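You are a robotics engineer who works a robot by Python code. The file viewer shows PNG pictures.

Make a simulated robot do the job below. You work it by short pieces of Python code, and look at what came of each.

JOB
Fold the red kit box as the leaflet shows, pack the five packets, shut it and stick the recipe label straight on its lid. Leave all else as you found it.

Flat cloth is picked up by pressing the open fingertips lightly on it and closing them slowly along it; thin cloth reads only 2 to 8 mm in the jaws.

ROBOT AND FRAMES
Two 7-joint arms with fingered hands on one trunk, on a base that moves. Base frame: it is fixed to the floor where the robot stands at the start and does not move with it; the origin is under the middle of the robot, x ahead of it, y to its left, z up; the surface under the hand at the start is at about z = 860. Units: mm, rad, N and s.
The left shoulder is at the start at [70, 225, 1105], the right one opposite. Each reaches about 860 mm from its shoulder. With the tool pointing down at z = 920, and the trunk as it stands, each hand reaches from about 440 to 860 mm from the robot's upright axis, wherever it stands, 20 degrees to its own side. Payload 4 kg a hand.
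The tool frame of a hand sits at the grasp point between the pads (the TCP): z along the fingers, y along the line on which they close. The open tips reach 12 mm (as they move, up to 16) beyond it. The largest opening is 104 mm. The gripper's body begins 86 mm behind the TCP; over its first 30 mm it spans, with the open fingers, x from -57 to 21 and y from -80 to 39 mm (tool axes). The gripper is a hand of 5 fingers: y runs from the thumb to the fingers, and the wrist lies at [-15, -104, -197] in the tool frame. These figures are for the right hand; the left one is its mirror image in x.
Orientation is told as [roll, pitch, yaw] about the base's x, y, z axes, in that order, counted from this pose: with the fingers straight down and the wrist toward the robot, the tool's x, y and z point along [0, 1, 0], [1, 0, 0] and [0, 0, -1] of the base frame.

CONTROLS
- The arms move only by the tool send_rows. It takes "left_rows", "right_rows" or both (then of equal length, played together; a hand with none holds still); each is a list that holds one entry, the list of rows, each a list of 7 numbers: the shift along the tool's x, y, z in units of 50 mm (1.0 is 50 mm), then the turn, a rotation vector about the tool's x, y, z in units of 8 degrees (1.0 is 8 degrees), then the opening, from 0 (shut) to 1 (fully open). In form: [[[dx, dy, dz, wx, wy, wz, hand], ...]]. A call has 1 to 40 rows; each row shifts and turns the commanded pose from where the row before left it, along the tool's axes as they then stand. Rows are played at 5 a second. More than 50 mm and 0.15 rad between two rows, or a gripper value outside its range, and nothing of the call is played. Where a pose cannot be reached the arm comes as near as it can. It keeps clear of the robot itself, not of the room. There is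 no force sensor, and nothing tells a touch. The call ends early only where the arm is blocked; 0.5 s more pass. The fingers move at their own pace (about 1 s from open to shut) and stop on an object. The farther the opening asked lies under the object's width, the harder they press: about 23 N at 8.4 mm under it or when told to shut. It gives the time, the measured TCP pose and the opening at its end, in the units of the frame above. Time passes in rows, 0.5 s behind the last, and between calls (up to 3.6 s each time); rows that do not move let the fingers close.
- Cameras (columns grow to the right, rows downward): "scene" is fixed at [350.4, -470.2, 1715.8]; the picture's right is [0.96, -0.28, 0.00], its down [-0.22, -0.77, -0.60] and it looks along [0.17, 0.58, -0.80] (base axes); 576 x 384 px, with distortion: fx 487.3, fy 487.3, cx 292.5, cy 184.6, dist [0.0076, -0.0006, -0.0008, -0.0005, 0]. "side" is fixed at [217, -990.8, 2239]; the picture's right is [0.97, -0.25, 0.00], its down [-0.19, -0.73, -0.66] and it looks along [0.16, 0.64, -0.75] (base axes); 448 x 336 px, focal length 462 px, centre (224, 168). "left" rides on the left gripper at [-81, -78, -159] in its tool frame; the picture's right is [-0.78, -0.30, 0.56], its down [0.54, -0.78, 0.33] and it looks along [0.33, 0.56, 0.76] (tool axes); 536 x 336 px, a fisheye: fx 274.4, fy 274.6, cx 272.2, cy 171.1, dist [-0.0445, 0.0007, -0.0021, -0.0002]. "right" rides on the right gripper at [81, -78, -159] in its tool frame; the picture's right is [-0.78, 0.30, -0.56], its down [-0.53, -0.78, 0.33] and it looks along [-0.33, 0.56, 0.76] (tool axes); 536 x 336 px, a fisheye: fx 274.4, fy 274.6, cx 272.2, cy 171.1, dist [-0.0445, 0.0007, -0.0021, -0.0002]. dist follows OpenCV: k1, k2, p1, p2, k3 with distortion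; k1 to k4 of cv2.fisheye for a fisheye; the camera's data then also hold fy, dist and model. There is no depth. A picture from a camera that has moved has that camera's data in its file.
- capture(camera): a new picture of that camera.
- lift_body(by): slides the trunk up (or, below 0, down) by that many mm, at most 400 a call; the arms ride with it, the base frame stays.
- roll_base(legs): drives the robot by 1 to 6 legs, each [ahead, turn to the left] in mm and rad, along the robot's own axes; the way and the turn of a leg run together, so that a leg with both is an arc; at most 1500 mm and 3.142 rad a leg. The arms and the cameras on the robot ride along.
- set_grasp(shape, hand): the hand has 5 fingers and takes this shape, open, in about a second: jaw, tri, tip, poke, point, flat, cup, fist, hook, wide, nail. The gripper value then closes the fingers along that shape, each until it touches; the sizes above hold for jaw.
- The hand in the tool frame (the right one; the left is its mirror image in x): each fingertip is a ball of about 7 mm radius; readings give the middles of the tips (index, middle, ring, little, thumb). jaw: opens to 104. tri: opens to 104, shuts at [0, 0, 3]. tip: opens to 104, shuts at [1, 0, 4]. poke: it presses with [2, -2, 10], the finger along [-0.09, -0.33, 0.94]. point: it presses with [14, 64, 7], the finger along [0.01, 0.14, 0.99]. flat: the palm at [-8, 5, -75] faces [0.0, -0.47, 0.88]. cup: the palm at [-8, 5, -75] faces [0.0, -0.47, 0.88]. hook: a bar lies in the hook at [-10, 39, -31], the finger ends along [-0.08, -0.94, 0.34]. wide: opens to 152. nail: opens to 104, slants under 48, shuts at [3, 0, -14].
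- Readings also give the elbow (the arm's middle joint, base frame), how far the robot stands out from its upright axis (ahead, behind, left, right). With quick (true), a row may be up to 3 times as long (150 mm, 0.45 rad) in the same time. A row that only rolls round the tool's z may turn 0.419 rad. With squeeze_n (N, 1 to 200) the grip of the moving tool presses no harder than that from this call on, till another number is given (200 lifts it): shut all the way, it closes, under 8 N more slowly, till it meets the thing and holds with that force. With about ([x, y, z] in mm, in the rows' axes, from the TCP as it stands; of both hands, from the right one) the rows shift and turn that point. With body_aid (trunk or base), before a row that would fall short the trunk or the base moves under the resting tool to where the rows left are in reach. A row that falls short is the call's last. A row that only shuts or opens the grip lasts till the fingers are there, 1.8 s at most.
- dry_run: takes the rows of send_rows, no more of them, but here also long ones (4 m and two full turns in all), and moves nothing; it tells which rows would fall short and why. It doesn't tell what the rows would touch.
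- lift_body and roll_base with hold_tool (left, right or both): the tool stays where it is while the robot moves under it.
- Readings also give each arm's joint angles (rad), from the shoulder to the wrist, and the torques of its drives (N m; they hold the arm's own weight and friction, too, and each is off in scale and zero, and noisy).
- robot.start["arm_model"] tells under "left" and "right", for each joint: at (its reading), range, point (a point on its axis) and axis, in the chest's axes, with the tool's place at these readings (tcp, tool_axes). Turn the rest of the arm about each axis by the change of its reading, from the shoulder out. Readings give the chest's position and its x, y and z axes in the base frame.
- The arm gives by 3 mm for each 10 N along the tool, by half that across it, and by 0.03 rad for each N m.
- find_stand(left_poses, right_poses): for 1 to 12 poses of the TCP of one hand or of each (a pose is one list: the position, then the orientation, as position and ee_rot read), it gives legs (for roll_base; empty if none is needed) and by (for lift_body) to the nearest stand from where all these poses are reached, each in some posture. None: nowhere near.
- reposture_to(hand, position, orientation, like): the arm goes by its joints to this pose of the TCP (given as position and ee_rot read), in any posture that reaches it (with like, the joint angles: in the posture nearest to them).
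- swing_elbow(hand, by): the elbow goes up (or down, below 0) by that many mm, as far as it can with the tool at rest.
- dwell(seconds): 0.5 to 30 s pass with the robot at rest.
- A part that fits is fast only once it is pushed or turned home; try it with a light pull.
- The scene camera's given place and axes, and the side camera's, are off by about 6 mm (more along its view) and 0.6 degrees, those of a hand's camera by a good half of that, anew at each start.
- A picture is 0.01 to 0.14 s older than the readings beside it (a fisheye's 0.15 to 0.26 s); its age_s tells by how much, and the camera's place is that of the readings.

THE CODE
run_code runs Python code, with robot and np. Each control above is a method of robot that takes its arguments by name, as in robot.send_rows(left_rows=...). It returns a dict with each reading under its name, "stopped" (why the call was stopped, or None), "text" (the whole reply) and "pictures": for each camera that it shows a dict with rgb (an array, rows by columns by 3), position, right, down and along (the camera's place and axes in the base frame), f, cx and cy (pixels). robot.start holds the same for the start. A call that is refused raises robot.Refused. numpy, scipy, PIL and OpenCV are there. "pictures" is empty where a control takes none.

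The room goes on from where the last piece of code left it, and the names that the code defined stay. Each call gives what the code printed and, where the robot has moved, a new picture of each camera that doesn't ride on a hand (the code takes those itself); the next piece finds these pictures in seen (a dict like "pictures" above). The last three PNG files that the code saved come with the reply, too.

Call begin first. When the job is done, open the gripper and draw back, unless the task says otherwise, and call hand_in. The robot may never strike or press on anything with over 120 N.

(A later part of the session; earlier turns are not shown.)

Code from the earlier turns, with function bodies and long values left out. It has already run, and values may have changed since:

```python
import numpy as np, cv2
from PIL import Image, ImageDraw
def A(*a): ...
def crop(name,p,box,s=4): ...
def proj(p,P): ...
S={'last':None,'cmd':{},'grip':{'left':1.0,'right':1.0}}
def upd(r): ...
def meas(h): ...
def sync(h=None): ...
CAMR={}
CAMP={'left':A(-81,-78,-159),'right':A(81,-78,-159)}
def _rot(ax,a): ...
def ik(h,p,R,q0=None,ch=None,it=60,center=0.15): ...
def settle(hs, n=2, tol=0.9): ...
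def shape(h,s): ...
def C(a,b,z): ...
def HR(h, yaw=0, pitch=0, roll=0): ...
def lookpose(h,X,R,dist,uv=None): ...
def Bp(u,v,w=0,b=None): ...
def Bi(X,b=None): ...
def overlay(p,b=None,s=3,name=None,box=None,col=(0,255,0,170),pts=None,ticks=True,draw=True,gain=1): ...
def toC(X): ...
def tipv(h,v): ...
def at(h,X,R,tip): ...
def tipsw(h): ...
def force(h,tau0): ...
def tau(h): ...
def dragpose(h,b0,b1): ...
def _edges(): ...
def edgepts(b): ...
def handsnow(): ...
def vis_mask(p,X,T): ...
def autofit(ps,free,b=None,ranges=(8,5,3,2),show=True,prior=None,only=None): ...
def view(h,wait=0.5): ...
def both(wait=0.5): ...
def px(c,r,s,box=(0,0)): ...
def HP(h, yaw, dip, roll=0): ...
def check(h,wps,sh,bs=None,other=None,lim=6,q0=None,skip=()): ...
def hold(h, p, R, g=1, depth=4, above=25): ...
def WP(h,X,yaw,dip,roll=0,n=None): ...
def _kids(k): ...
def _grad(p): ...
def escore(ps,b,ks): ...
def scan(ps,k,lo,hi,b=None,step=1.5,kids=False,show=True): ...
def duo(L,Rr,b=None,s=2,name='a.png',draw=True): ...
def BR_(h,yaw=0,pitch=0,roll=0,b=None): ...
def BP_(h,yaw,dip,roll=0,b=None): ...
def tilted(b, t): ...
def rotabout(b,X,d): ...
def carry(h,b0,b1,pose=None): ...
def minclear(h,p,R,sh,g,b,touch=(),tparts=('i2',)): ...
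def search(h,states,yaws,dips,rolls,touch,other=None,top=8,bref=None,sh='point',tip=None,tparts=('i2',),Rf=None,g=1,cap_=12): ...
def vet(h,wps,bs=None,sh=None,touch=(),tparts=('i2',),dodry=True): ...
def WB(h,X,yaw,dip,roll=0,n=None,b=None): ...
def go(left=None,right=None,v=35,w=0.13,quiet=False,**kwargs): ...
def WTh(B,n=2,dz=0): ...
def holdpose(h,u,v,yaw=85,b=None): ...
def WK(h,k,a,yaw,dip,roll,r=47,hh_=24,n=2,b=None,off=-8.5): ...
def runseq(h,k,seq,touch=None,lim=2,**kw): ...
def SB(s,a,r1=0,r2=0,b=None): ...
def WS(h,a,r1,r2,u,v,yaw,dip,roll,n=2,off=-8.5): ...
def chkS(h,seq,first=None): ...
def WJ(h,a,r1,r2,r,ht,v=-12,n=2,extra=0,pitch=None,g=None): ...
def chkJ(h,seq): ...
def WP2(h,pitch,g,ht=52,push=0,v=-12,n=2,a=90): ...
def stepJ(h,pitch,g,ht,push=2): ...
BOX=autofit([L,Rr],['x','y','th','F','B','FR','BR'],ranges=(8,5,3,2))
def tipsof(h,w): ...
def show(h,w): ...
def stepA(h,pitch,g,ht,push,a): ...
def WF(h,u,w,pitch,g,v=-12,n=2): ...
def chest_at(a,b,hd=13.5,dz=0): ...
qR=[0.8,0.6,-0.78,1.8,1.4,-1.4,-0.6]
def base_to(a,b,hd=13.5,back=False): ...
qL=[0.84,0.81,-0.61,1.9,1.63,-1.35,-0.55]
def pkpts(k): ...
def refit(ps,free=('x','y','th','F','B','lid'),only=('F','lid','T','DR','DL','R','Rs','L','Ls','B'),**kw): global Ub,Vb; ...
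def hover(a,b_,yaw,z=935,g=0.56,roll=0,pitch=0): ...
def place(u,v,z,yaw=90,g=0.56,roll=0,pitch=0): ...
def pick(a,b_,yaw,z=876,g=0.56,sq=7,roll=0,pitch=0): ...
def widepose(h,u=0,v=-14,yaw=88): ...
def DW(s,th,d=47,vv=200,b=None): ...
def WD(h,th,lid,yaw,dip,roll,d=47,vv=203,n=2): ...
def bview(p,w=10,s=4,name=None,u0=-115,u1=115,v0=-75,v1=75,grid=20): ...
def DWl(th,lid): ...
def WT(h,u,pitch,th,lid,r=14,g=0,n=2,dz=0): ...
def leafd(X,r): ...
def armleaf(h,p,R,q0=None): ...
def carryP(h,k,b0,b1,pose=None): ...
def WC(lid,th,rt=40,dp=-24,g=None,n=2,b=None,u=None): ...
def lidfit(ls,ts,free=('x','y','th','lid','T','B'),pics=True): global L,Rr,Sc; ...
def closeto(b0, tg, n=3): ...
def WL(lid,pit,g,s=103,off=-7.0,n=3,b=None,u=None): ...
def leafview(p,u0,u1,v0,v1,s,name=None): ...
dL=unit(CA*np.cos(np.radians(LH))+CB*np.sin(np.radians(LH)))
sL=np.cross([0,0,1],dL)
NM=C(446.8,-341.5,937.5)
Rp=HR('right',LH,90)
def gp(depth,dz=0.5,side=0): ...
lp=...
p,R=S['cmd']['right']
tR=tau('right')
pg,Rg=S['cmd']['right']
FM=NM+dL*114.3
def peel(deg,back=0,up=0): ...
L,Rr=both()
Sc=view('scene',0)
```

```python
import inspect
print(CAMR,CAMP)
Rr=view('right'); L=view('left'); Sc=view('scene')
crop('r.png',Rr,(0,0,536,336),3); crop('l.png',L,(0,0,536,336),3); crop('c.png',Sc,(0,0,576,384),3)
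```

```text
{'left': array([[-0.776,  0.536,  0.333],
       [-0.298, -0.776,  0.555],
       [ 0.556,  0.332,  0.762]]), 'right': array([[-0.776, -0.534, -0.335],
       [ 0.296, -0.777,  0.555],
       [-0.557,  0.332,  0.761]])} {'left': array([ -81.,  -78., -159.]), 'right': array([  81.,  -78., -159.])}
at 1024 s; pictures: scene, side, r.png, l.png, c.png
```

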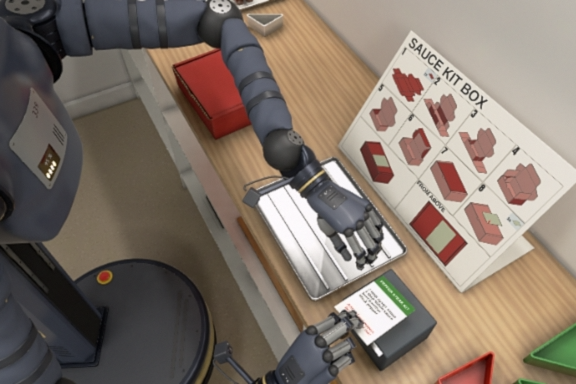

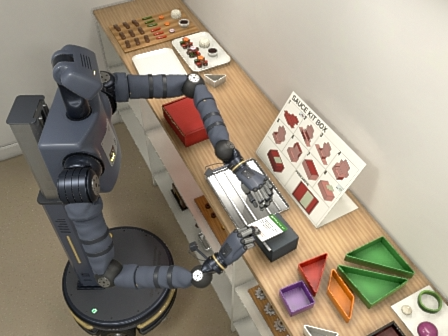

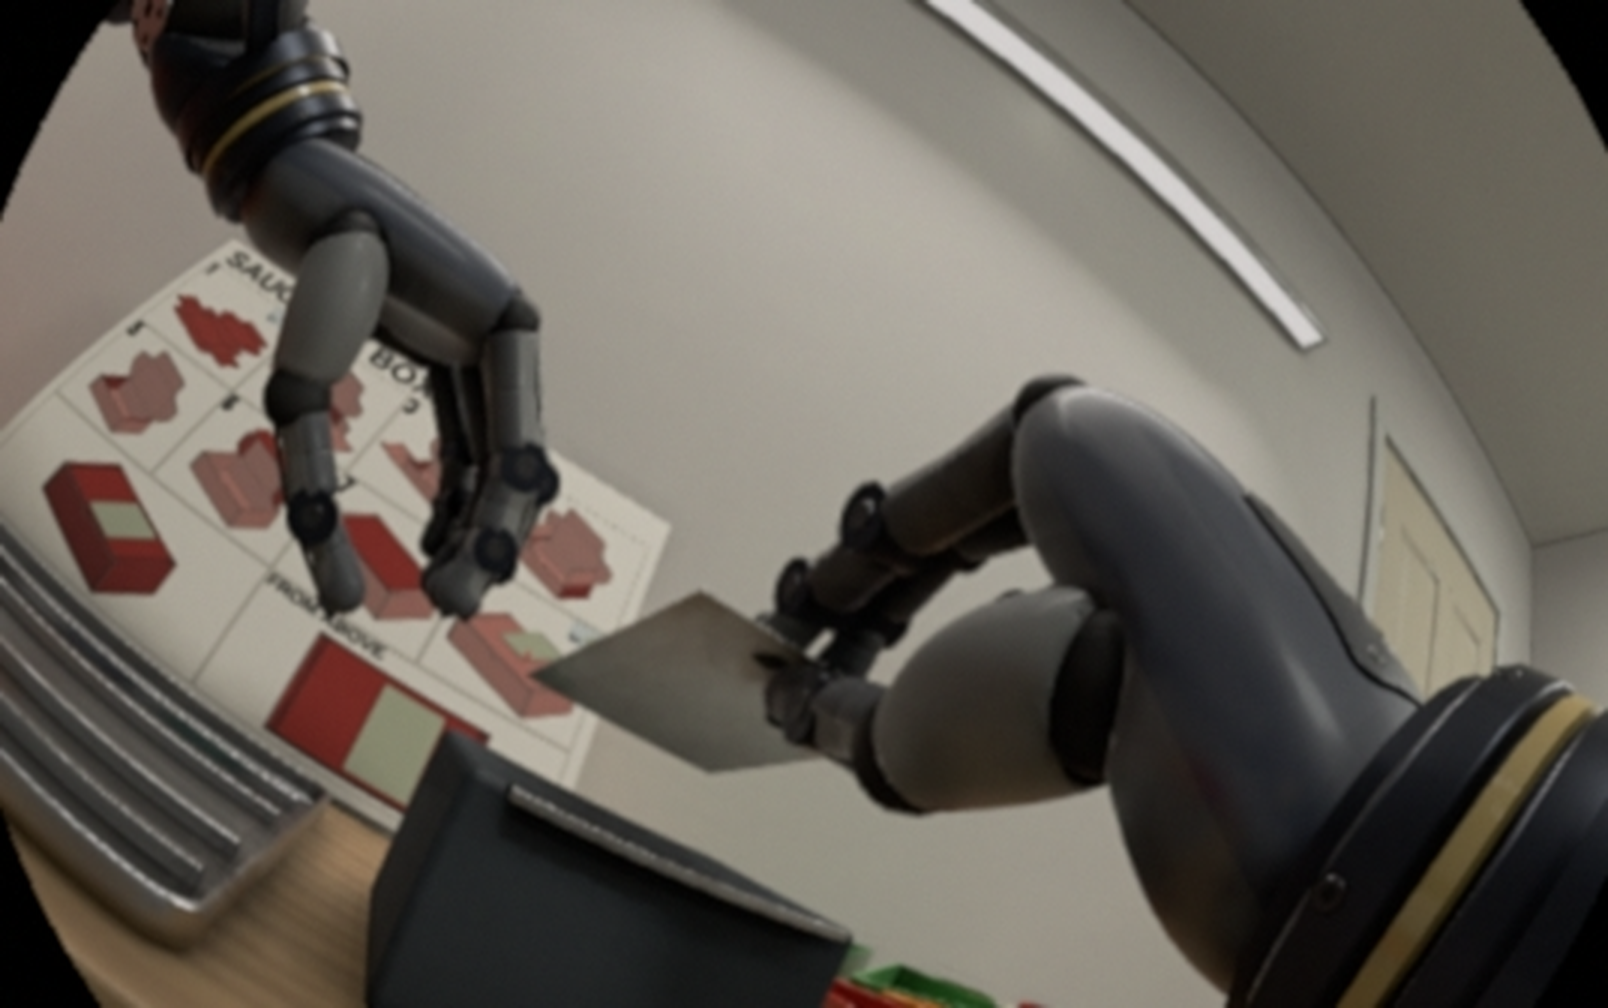

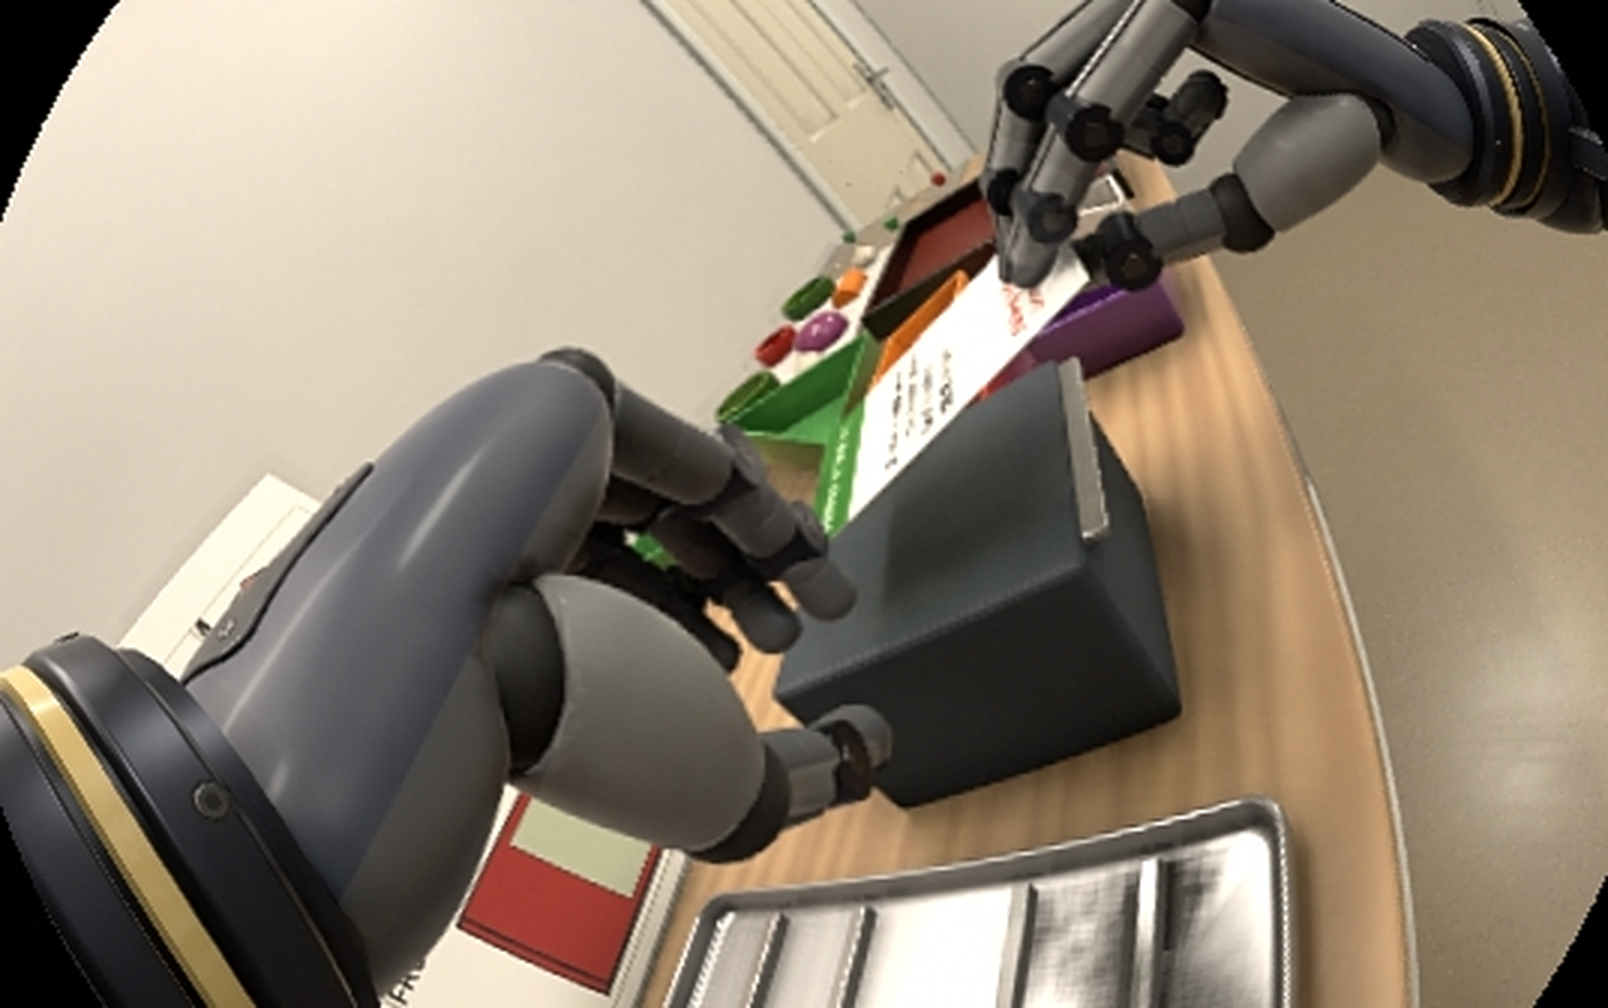

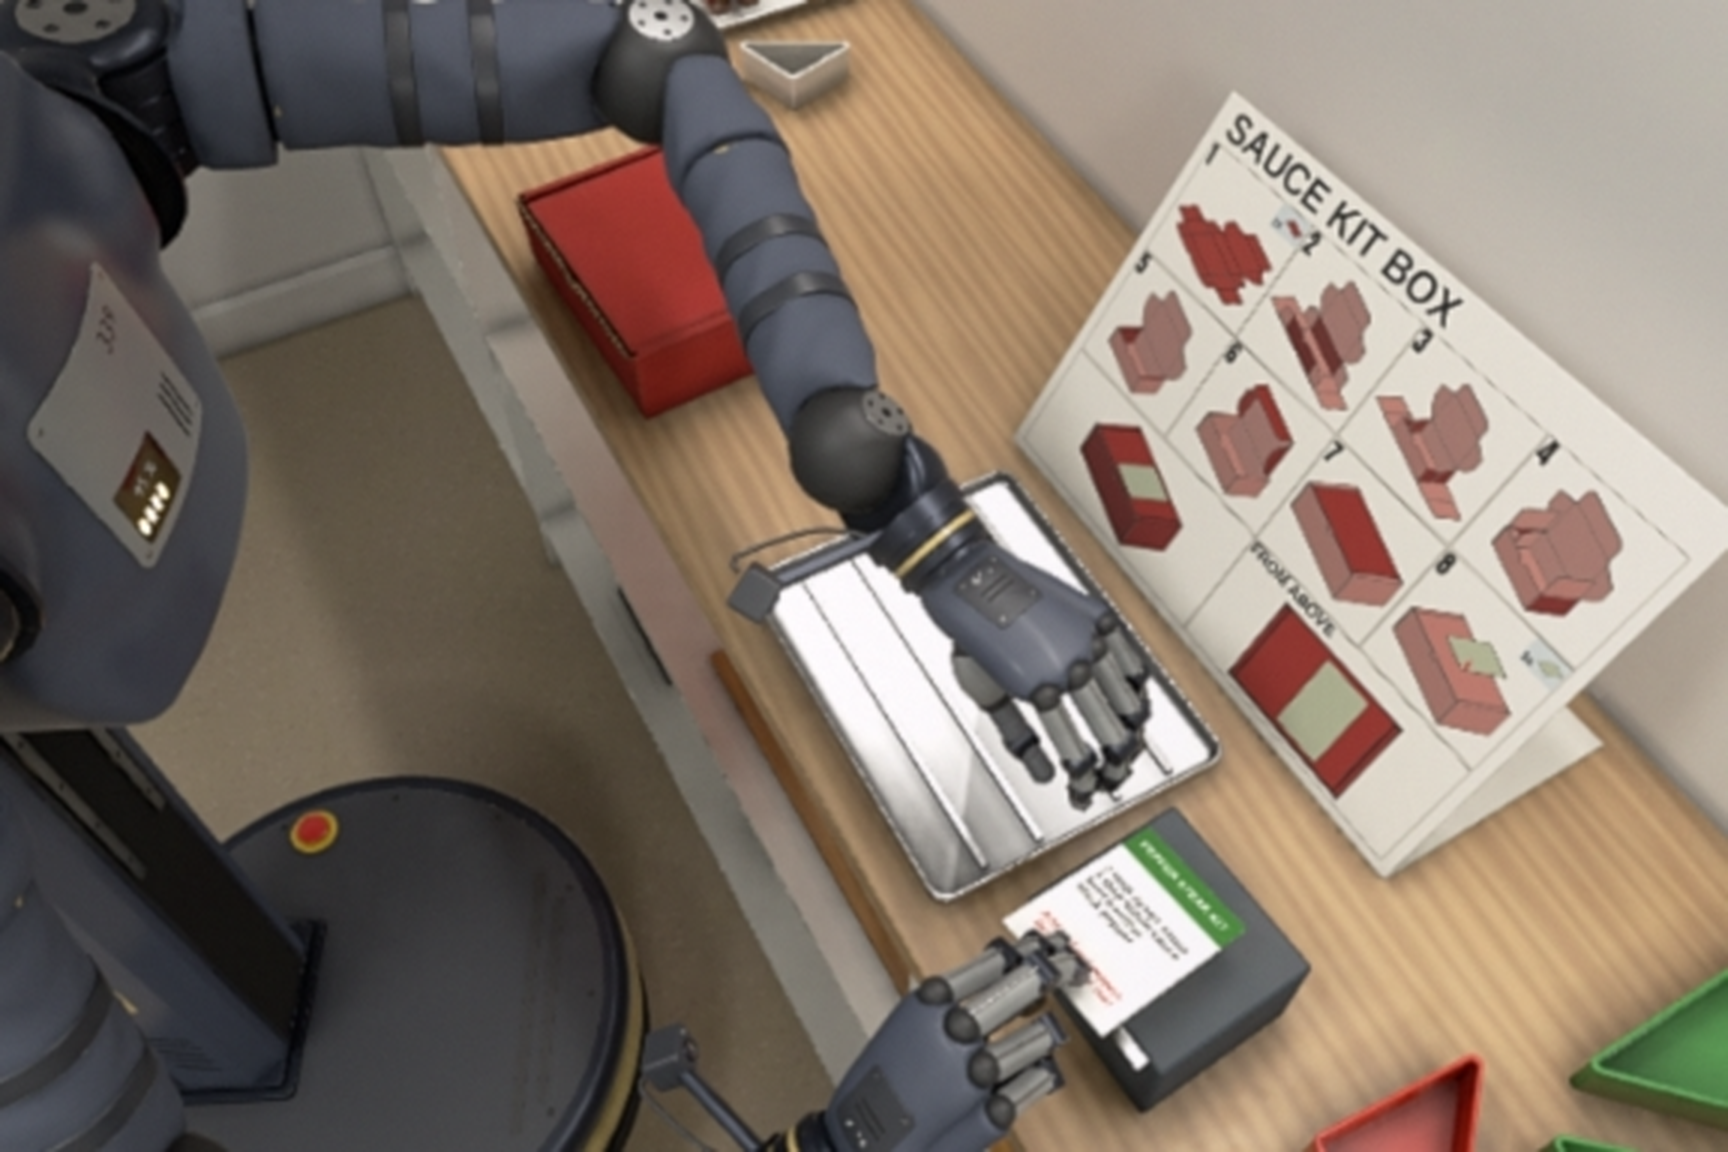

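```python
from scipy.optimize import least_squares
from scipy.spatial.transform import Rotation as Rot
pm,Rm=meas('right')[:2]
LW,LLn=76.2,114.3
def labc(x):  # corners in tool frame: NL,FL,FR,NR
    Rl=Rot.from_rotvec(np.radians(x[3:6])).as_matrix()
    return [x[:3]+Rl@A(sx*LW/2,0,sz*LLn/2) for sx,sz in((1,-1),(1,1),(-1,1),(-1,-1))]
obsR={0:px(700,591,3),1:px(531,677,3),2:px(712,771,3)}
obsS={0:px(1003,919,3),1:px(1150,826,3),2:px(1246,928,3),3:px(1103,1037,3)}
def res(x):
    cs=[pm+Rm@c for c in labc(x)]; r=[]
    for i,o in obsR.items(): r+=list(np.ravel(proj(Rr,cs[i]))-np.ravel(o))
    for i,o in obsS.items(): r+=list(np.ravel(proj(Sc,cs[i]))-np.ravel(o)+x[6:8])
    r+=list(x[6:8]/5)
    Rl=Rot.from_rotvec(np.radians(x[3:6])).as_matrix()
    r.append(2*((A(0,-0.5,3.7)-x[:3])@Rl[:,1]))
    return r
f=least_squares(res,A(0,0,50,0,0,0,0,0)); print(f.x.round(1),np.round(f.fun,1)); print(np.round(labc(f.x),1))
XL=f.x[:6].copy()
crop('r.png',Rr,(160,180,300,280),10); crop('l.png',L,(250,60,390,200),8)
print([np.round(proj(L,pm+Rm@c),1) for c in labc(f.x)])
```

```text
[ 1.  -1.3 47.9  1.3  3.4 -1.6  2.7 -0.4] [ 0.3  0.6 -0.9 -0.8  0.1  0.5 -0.1  0.1  0.4  0.3  0.6  0.4 -1.  -0.8  0.5 -0.1 -0.4]
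[[ 35.7  -1.  -11.4]
 [ 42.4  -3.8 102.7]
 [-33.6  -1.7 107.2]
 [-40.4   1.1  -6.8]]
[array([[366.1,  91.4]]), array([[268.6, 186.2]]), array([[277.9, 142.7]]), array([[351. ,  66.4]])]
at 1024 s; pictures: r.png, l.png
```

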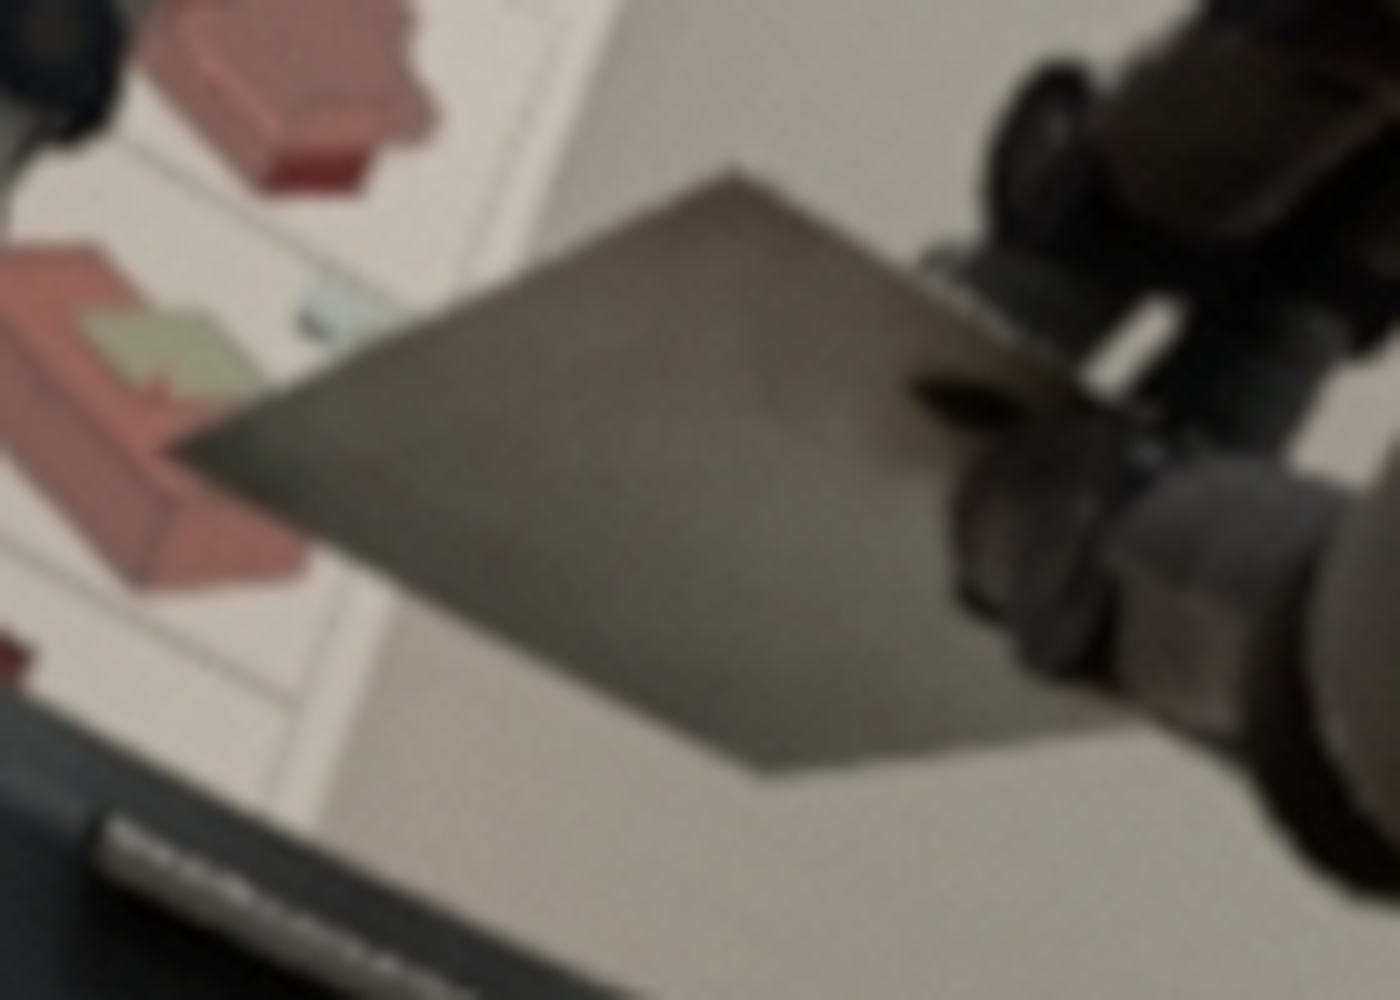

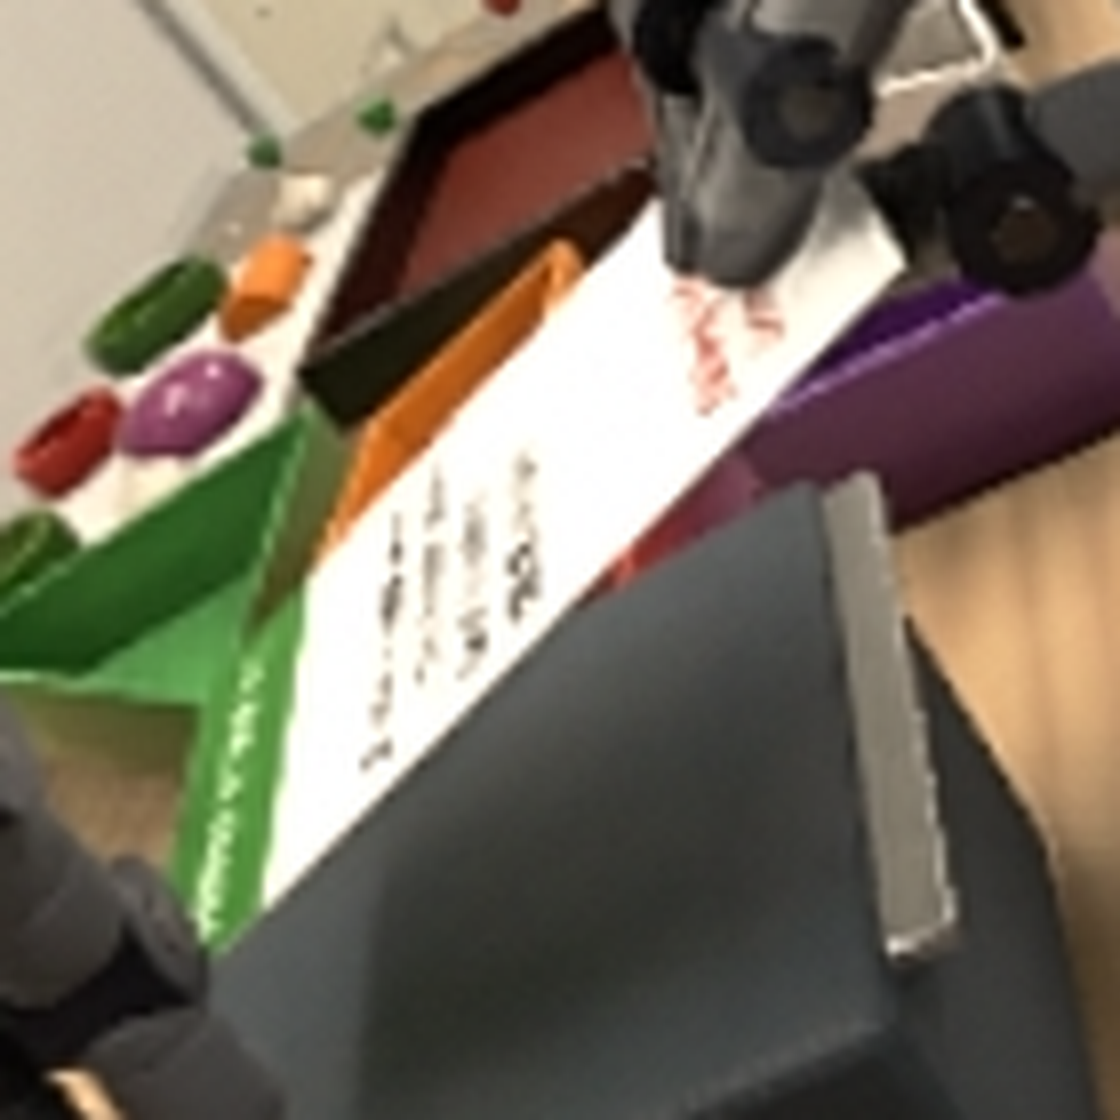

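```python
def labR(x=None):
    x=XL if x is None else x
    return Rot.from_rotvec(np.radians(x[3:6])).as_matrix()
WL=67.5
def place(tilt=13,u=20,vfar=57,dw=0,yaw=0,roll=0):
    # tool pose so that the label's far edge middle is at (u,vfar,WL+dw), tilted far end down
    Rlab=BR_('right',yaw,90-tilt,roll)
    Rt=Rlab@labR().T
    far=XL[:3]+labR()@A(0,0,LLn/2)
    return Bp(u,vfar,WL+dw)-Rt@far,Rt
pT,RT=place(); print(toC(pT),Bi(pT))
print(ik('right',*meas('right')[:2],q0=A(*S['last']['right_joint angles'])))
am=robot.start['arm_model']
print(am['right'] if not isinstance(am['right'],dict) else am['right'].keys())
print(qL,qR)
```

```text
[471.996 311.415 953.37 ] [ 18.187 -45.32   91.37 ]
(array([ 0.185,  0.091,  0.427,  1.645,  1.912, -0.912, -1.54 ]), np.float64(2.3437142008433856e-13), np.float64(2.116829312990745e-14), np.float64(0.4924554608457841), array([[  28.202,    7.391, 1181.875],
       [  12.193,  -60.754, 1181.854],
       [  27.837,  -73.647, 1084.982],
       [  79.579, -115.719,  862.902],
       [ 159.001, -177.918,  871.067],
       [ 318.635, -302.686,  929.395],
       [ 366.371, -287.819,  952.457]]))
dict_keys(['at', 'range', 'point', 'axis', 'slides', 'tcp', 'tool_axes'])
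[0.84, 0.81, -0.61, 1.9, 1.63, -1.35, -0.55] [0.8, 0.6, -0.78, 1.8, 1.4, -1.4, -0.6]
at 1024 s; pictures: none, as the robot has not moved
```

```python
print(np.round(am['right']['range'],2)); print(np.round(am['left']['range'],2))
q0R=A(*S['last']['right_joint angles'])
# left finger candidates on the label's far part
Xh=Bp(20,45,WL+3+7)
for (a,b,hd,dz) in [(20,169,13.5,0),(0,300,13.5,0),(0,450,3.5,0),(0,450,13.5,0),(-40,450,3.5,0),(0,550,-3,0),(-40,550,3.5,0),(20,550,-6,0),(0,650,-10,0),(-60,400,13.5,0)]:
    ch=chest_at(a,b,hd,dz)
    r=ik('right',pT,RT,q0=q0R,ch=ch)
    out=[]
    for yaw,dip in((70,45),(50,50),(90,45)):
        w=WB('left',Xh,yaw,dip); l=ik('left',w[0],w[1],q0=A(*qL),ch=ch); out.append((round(float(l[1]),1),round(float(l[3]),2)))
    print((a,b,hd),'R',r[0].round(2),round(float(r[1]),1),round(float(r[3]),2),'elbow',toC(r[4][3]).round(),'L',out)
```

```text
[[-1.15  2.97]
 [-0.4   2.57]
 [-2.57  2.57]
 [ 0.03  2.51]
 [-2.86  2.86]
 [-2.01  2.01]
 [-3.    3.  ]]
[[-1.15  2.97]
 [-0.4   2.57]
 [-2.57  2.57]
 [ 0.03  2.51]
 [-2.86  2.86]
 [-2.01  2.01]
 [-3.    3.  ]]
(20, 169, 13.5) R [-0.45 -0.38 -0.5   1.96  2.41 -0.26 -2.98] 58.1 0.02 elbow [-23.  78. 902.] L [(0.0, 0.8), (0.0, 0.49), (0.0, 0.6)]
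(0, 300, 13.5) R [-0.47 -0.38 -0.29  2.02  2.52 -0.36 -2.98] 26.7 0.02 elbow [-47. 205. 902.] L [(0.0, 0.79), (0.0, 0.53), (0.0, 0.73)]
(0, 450, 3.5) R [-0.41 -0.38 -0.14  2.01  2.33 -0.43 -2.67] 0.0 0.02 elbow [-48. 359. 894.] L [(0.0, 0.72), (0.0, 0.54), (0.0, 0.85)]
(0, 450, 13.5) R [-0.47 -0.38 -0.01  2.1   2.47 -0.44 -2.76] 0.0 0.02 elbow [-49. 350. 900.] L [(0.0, 0.73), (0.0, 0.7), (0.0, 0.62)]
(-40, 450, 3.5) R [-0.28 -0.38 -0.12  1.91  2.34 -0.39 -2.68] 0.0 0.02 elbow [-49. 352. 883.] L [(0.0, 0.88), (0.0, 0.68), (0.0, 0.78)]
(0, 550, -3) R [-0.26 -0.26  0.01  1.98  2.09 -0.46 -2.22] 0.0 0.14 elbow [-31. 415. 869.] L [(0.0, 0.78), (0.0, 0.65), (0.0, 0.78)]
(-40, 550, 3.5) R [-0.19 -0.28  0.12  1.95  2.09 -0.45 -2.22] 0.0 0.13 elbow [-32. 412. 866.] L [(0.0, 0.67), (0.0, 0.63), (0.0, 0.56)]
(20, 550, -6) R [-0.3  -0.25 -0.04  2.    2.08 -0.48 -2.21] 0.0 0.15 elbow [-30. 418. 871.] L [(0.0, 0.66), (0.0, 0.54), (0.0, 0.88)]
(0, 650, -10) R [-0.07 -0.13  0.09  1.84  2.01 -0.54 -1.96] 0.0 0.27 elbow [-10. 456. 854.] L [(0.0, 0.74), (0.0, 0.65), (0.0, 0.71)]
(-60, 400, 13.5) R [-0.28 -0.38 -0.09  1.94  2.62 -0.35 -2.98] 3.7 0.02 elbow [-53. 302. 883.] L [(0.0, 0.74), (0.0, 0.77), (0.0, 0.58)]
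at 1024 s; pictures: none, as the robot has not moved
```

```python
for (a,b,hd,dz) in [(0,650,-10,0),(0,700,-10,0),(20,700,-13,0),(30,750,-13,0),(0,700,-5,0),(50,800,-17,0),(0,700,-10,40),(0,700,-10,-40)]:
    ch=chest_at(a,b,hd,dz)
    r=ik('right',pT,RT,q0=q0R,ch=ch)
    out=[]
    for yaw,dip in((70,45),(50,50),(90,45)):
        w=WB('left',Xh,yaw,dip); l=ik('left',w[0],w[1],q0=A(*qL),ch=ch); out.append((round(float(l[1]),1),round(float(l[3]),2)))
    print((a,b,hd,dz),'R',r[0].round(2),round(float(r[1]),1),round(float(r[3]),2),'elbow',toC(r[4][3]).round(),'L',out)
Sd=view('side')
I=Image.fromarray(Sd['rgb']).resize((448*3,336*3),Image.LANCZOS); D=ImageDraw.Draw(I)
for (a,b,col) in [(33,169,(0,255,0)),(0,700,(255,0,0))]:
    for z in (0,):
        P=[np.ravel(proj(Sd,C(a+280*np.cos(t),b+280*np.sin(t),z)))*3+1 for t in np.linspace(0,2*np.pi,40)]
        D.line([tuple(p) for p in P],fill=col)
I.save('c.png')
```

```text
(0, 650, -10, 0) R [-0.07 -0.13  0.09  1.84  2.01 -0.54 -1.96] 0.0 0.27 elbow [-10. 456. 854.] L [(0.0, 0.74), (0.0, 0.65), (0.0, 0.71)]
(0, 700, -10, 0) R [ 0.   -0.08  0.2   1.77  1.99 -0.62 -1.87] 0.0 0.32 elbow [  6. 481. 853.] L [(0.0, 0.62), (0.0, 0.53), (0.0, 0.58)]
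(20, 700, -13, 0) R [-0.02 -0.08  0.16  1.79  1.99 -0.63 -1.86] 0.0 0.32 elbow [  8. 483. 852.] L [(0.0, 0.68), (0.0, 0.58), (0.0, 0.67)]
(30, 750, -13, 0) R [ 0.05 -0.04  0.28  1.72  1.98 -0.73 -1.78] 0.0 0.36 elbow [ 31. 511. 853.] L [(0.0, 0.56), (0.0, 0.45), (0.0, 0.55)]
(0, 700, -5, 0) R [-0.04 -0.08  0.31  1.83  2.   -0.63 -1.85] 0.0 0.32 elbow [ 10. 485. 852.] L [(0.0, 0.51), (0.0, 0.43), (0.0, 0.46)]
(50, 800, -17, 0) R [ 0.14 -0.01  0.33  1.61  1.96 -0.84 -1.73] 0.0 0.39 elbow [ 55. 535. 858.] L [(0.0, 0.51), (0.0, 0.39), (0.0, 0.52)]
(0, 700, -10, 40) R [ 0.01 -0.14  0.27  1.65  2.05 -0.74 -2.  ] 0.0 0.26 elbow [ 14. 495. 894.] L [(0.0, 0.6), (0.0, 0.51), (0.0, 0.56)]
(0, 700, -10, -40) R [ 0.01 -0.01  0.14  1.88  1.9  -0.49 -1.7 ] 0.0 0.4 elbow [  0. 457. 812.] L [(0.0, 0.63), (0.0, 0.54), (0.0, 0.59)]
at 1024 s; pictures: scene, side, c.png
```

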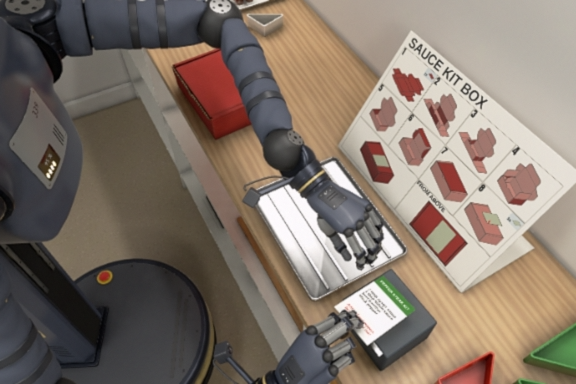

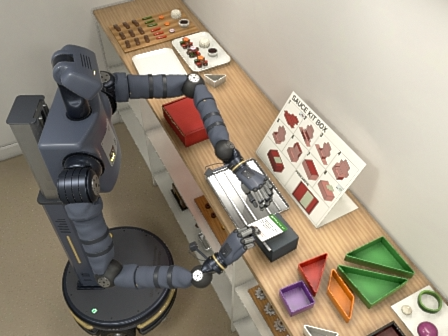

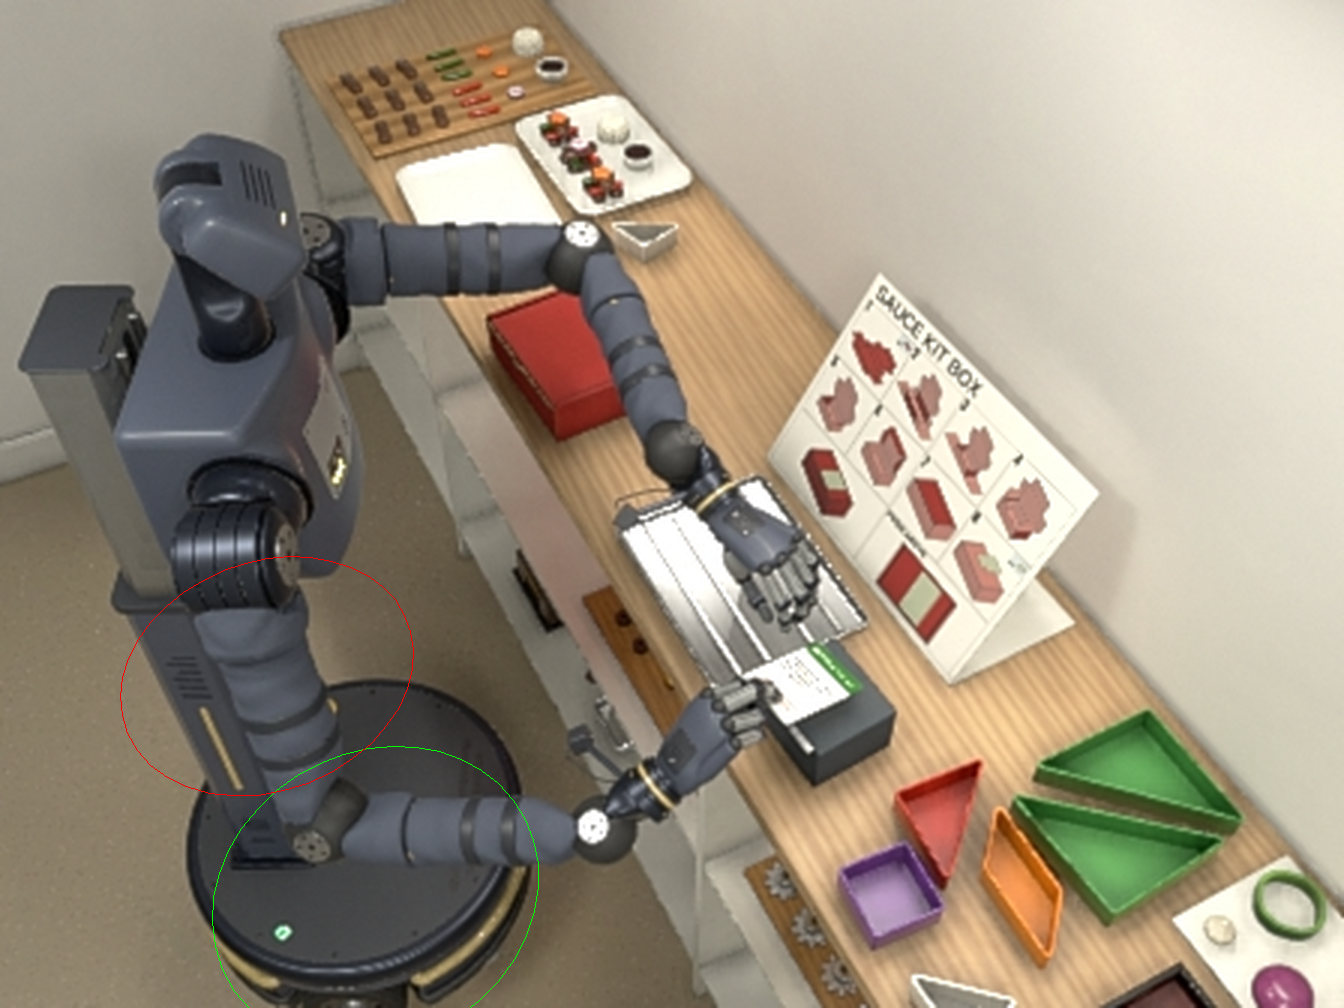

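```python
ok=go(left=(C(515,-180,1010),HR('left',75,30),0.2))
r=upd(robot.lift_body(by=130)); sync(); print(r['stopped'],r['chest position'])
print(toC(meas('left')[0]),toC(meas('right')[0]))
base_to(20,700,-13,back=True)
print(toC(meas('left')[0]),toC(meas('right')[0]),S['last']['right_gripper_width'])
Rr=view('right'); crop('r.png',Rr,(0,0,536,336),2)
```

```text
left pos [ 541.4  -56.1 1008.3] err [-1.4 -1.3 -1.7] rerr(deg) [-0.3  0.1 -0.1] w 22.8 q [ 1.52  0.43 -1.68  1.75  0.52 -0.54  1.1 ] el [ 442.  428. 1163.]
None [-3.5, 174.6, 1309.0]
[ 515.503 -183.512 1137.5  ] [ 452.777 -338.553 1119.   ]
[[0, -1.0748111883654672], [-530.8028261278182, 0], [0, 1.0829183856062041]]
None [ 16.6 714.8   0. ] -11.3
[ 502.278  376.961 1138.3  ] [ 446.459  217.28  1119.7  ] 0.1
at 1037 s; pictures: scene, side, r.png
```

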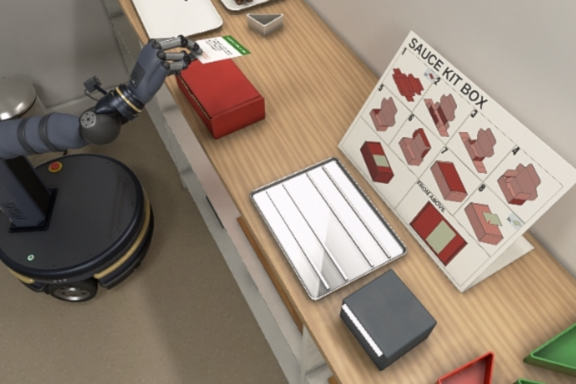

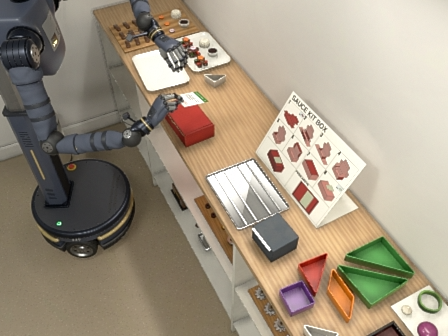

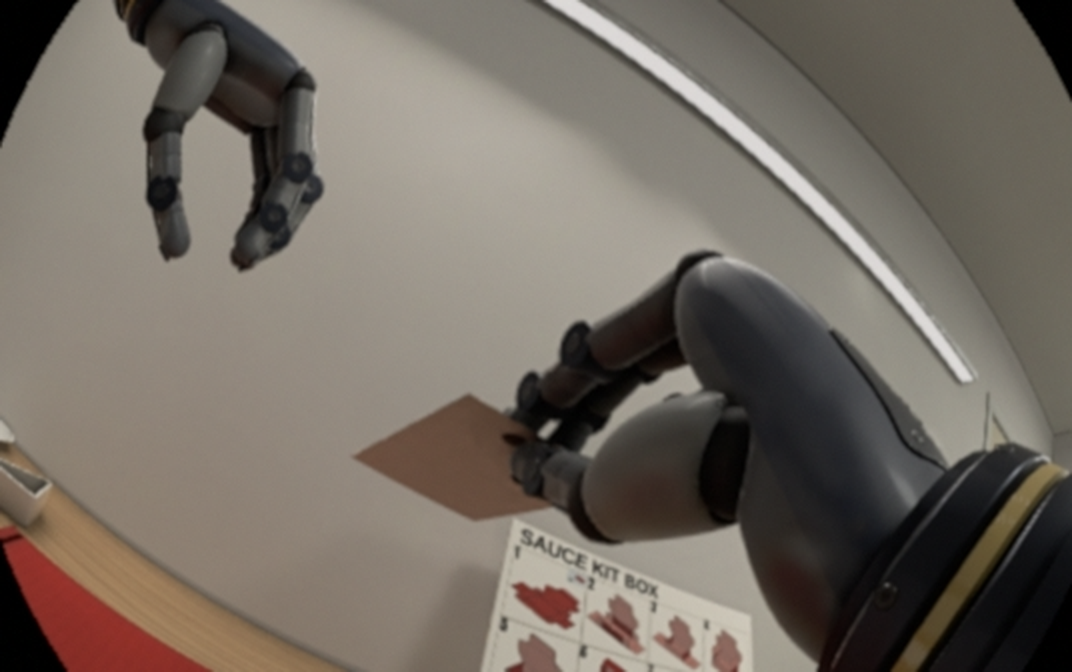

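```python
ok=go(left=(C(520,470,1190),HR('left',75,20),0.2))
shape('left','point')
r=upd(robot.lift_body(by=-125)); sync(); print(r['stopped'],r['chest position'])
print(toC(meas('left')[0]),toC(meas('right')[0]))
for yaw,pitch,dist in((75,0,260),(75,-15,260),(60,-10,260),(90,-10,260)):
    R=BR_('left',yaw,pitch,0); p=lookpose('left',Bp(10,0,WL),R,dist)
    l=ik('left',p,R,q0=A(*S['last']['left_joint angles']))
    print(yaw,pitch,Bi(p).round(),'cam',Bi(p+R@CAMP['left']).round(),l[0].round(2),round(float(l[1]),1),round(float(l[3]),2),minclear('left',p,R,'point',1,BOX))
```

```text
left pos [ 394.   579.9 1188.9] err [-1.9  1.5 -1.1] rerr(deg) [-0.3 -0.2 -0.3] w 22.8 q [ 1.94  0.62 -1.95  1.88  1.18 -0.43  0.75] el [ 253. 1027. 1406.]
None [-154.8, 697.9, 1183.7]
[ 520.756  470.636 1064.9  ] [445.852 217.323 996.4  ]
75 0 [-65.  61. 131.] cam [-120.  -38.  290.] [ 1.53  0.24 -1.49  1.23  1.4  -0.99  0.18] 0.0 0.64 (56.330858245298145, 'lid:i2')
75 -15 [-48.  65. 143.] cam [-60. -22. 317.] [ 1.6  -0.06 -1.45  0.72  1.52 -1.28 -0.06] 0.0 0.34 (52.1383769993563, 'lid:i2')
60 -10 [-68.  45. 140.] cam [-70. -50. 310.] [ 1.61  0.13 -1.54  1.15  1.38 -1.2   0.49] 0.0 0.53 (53.979247386058354, 'lid:i2')
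90 -10 [-35.  78. 140.] cam [-84.  -3. 310.] [ 1.56 -0.11 -1.36  0.55  1.59 -1.25 -0.46] 0.0 0.29 (53.96257128498199, 'lid:i2')
at 1042 s; pictures: scene, side
```

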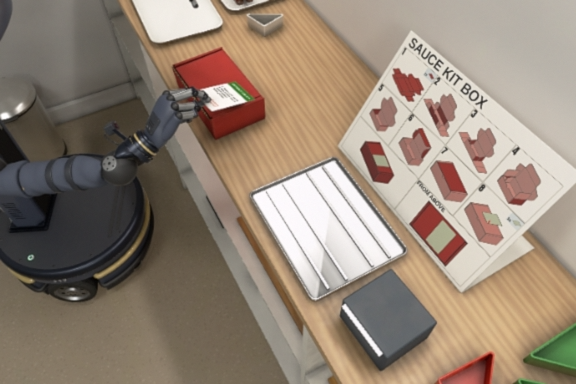

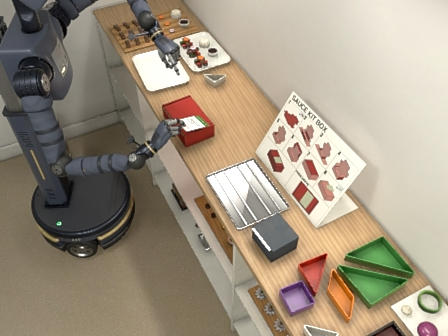

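```python
R=BR_('left',75,-5,0); p=lookpose('left',Bp(10,0,WL),R,260)
w=[(p,R,1)]
if vet('left',w)>20:
    go(left=w); settle(['left'])
L=view('left'); Rr=view('right'); Sc=view('scene')
overlay(L,s=3,name='l.png'); overlay(Rr,s=2,name='r.png'); overlay(Sc,s=8,name='c.png',box=(150,20,300,160))
```

```text
vet left min (55.4, 'lid:i2', 7) of 8 hands 153.8
left pos [466.7 518.5 993.9] err [-1.2  1.  -3.5] rerr(deg) [0.2 0.1 0.2] w 0.0 q [ 1.78  0.13 -1.92  1.1   1.86 -0.84  0.1 ] el [ 277.  864. 1248.]
at 1046 s; pictures: scene, side, l.png, r.png, c.png
```

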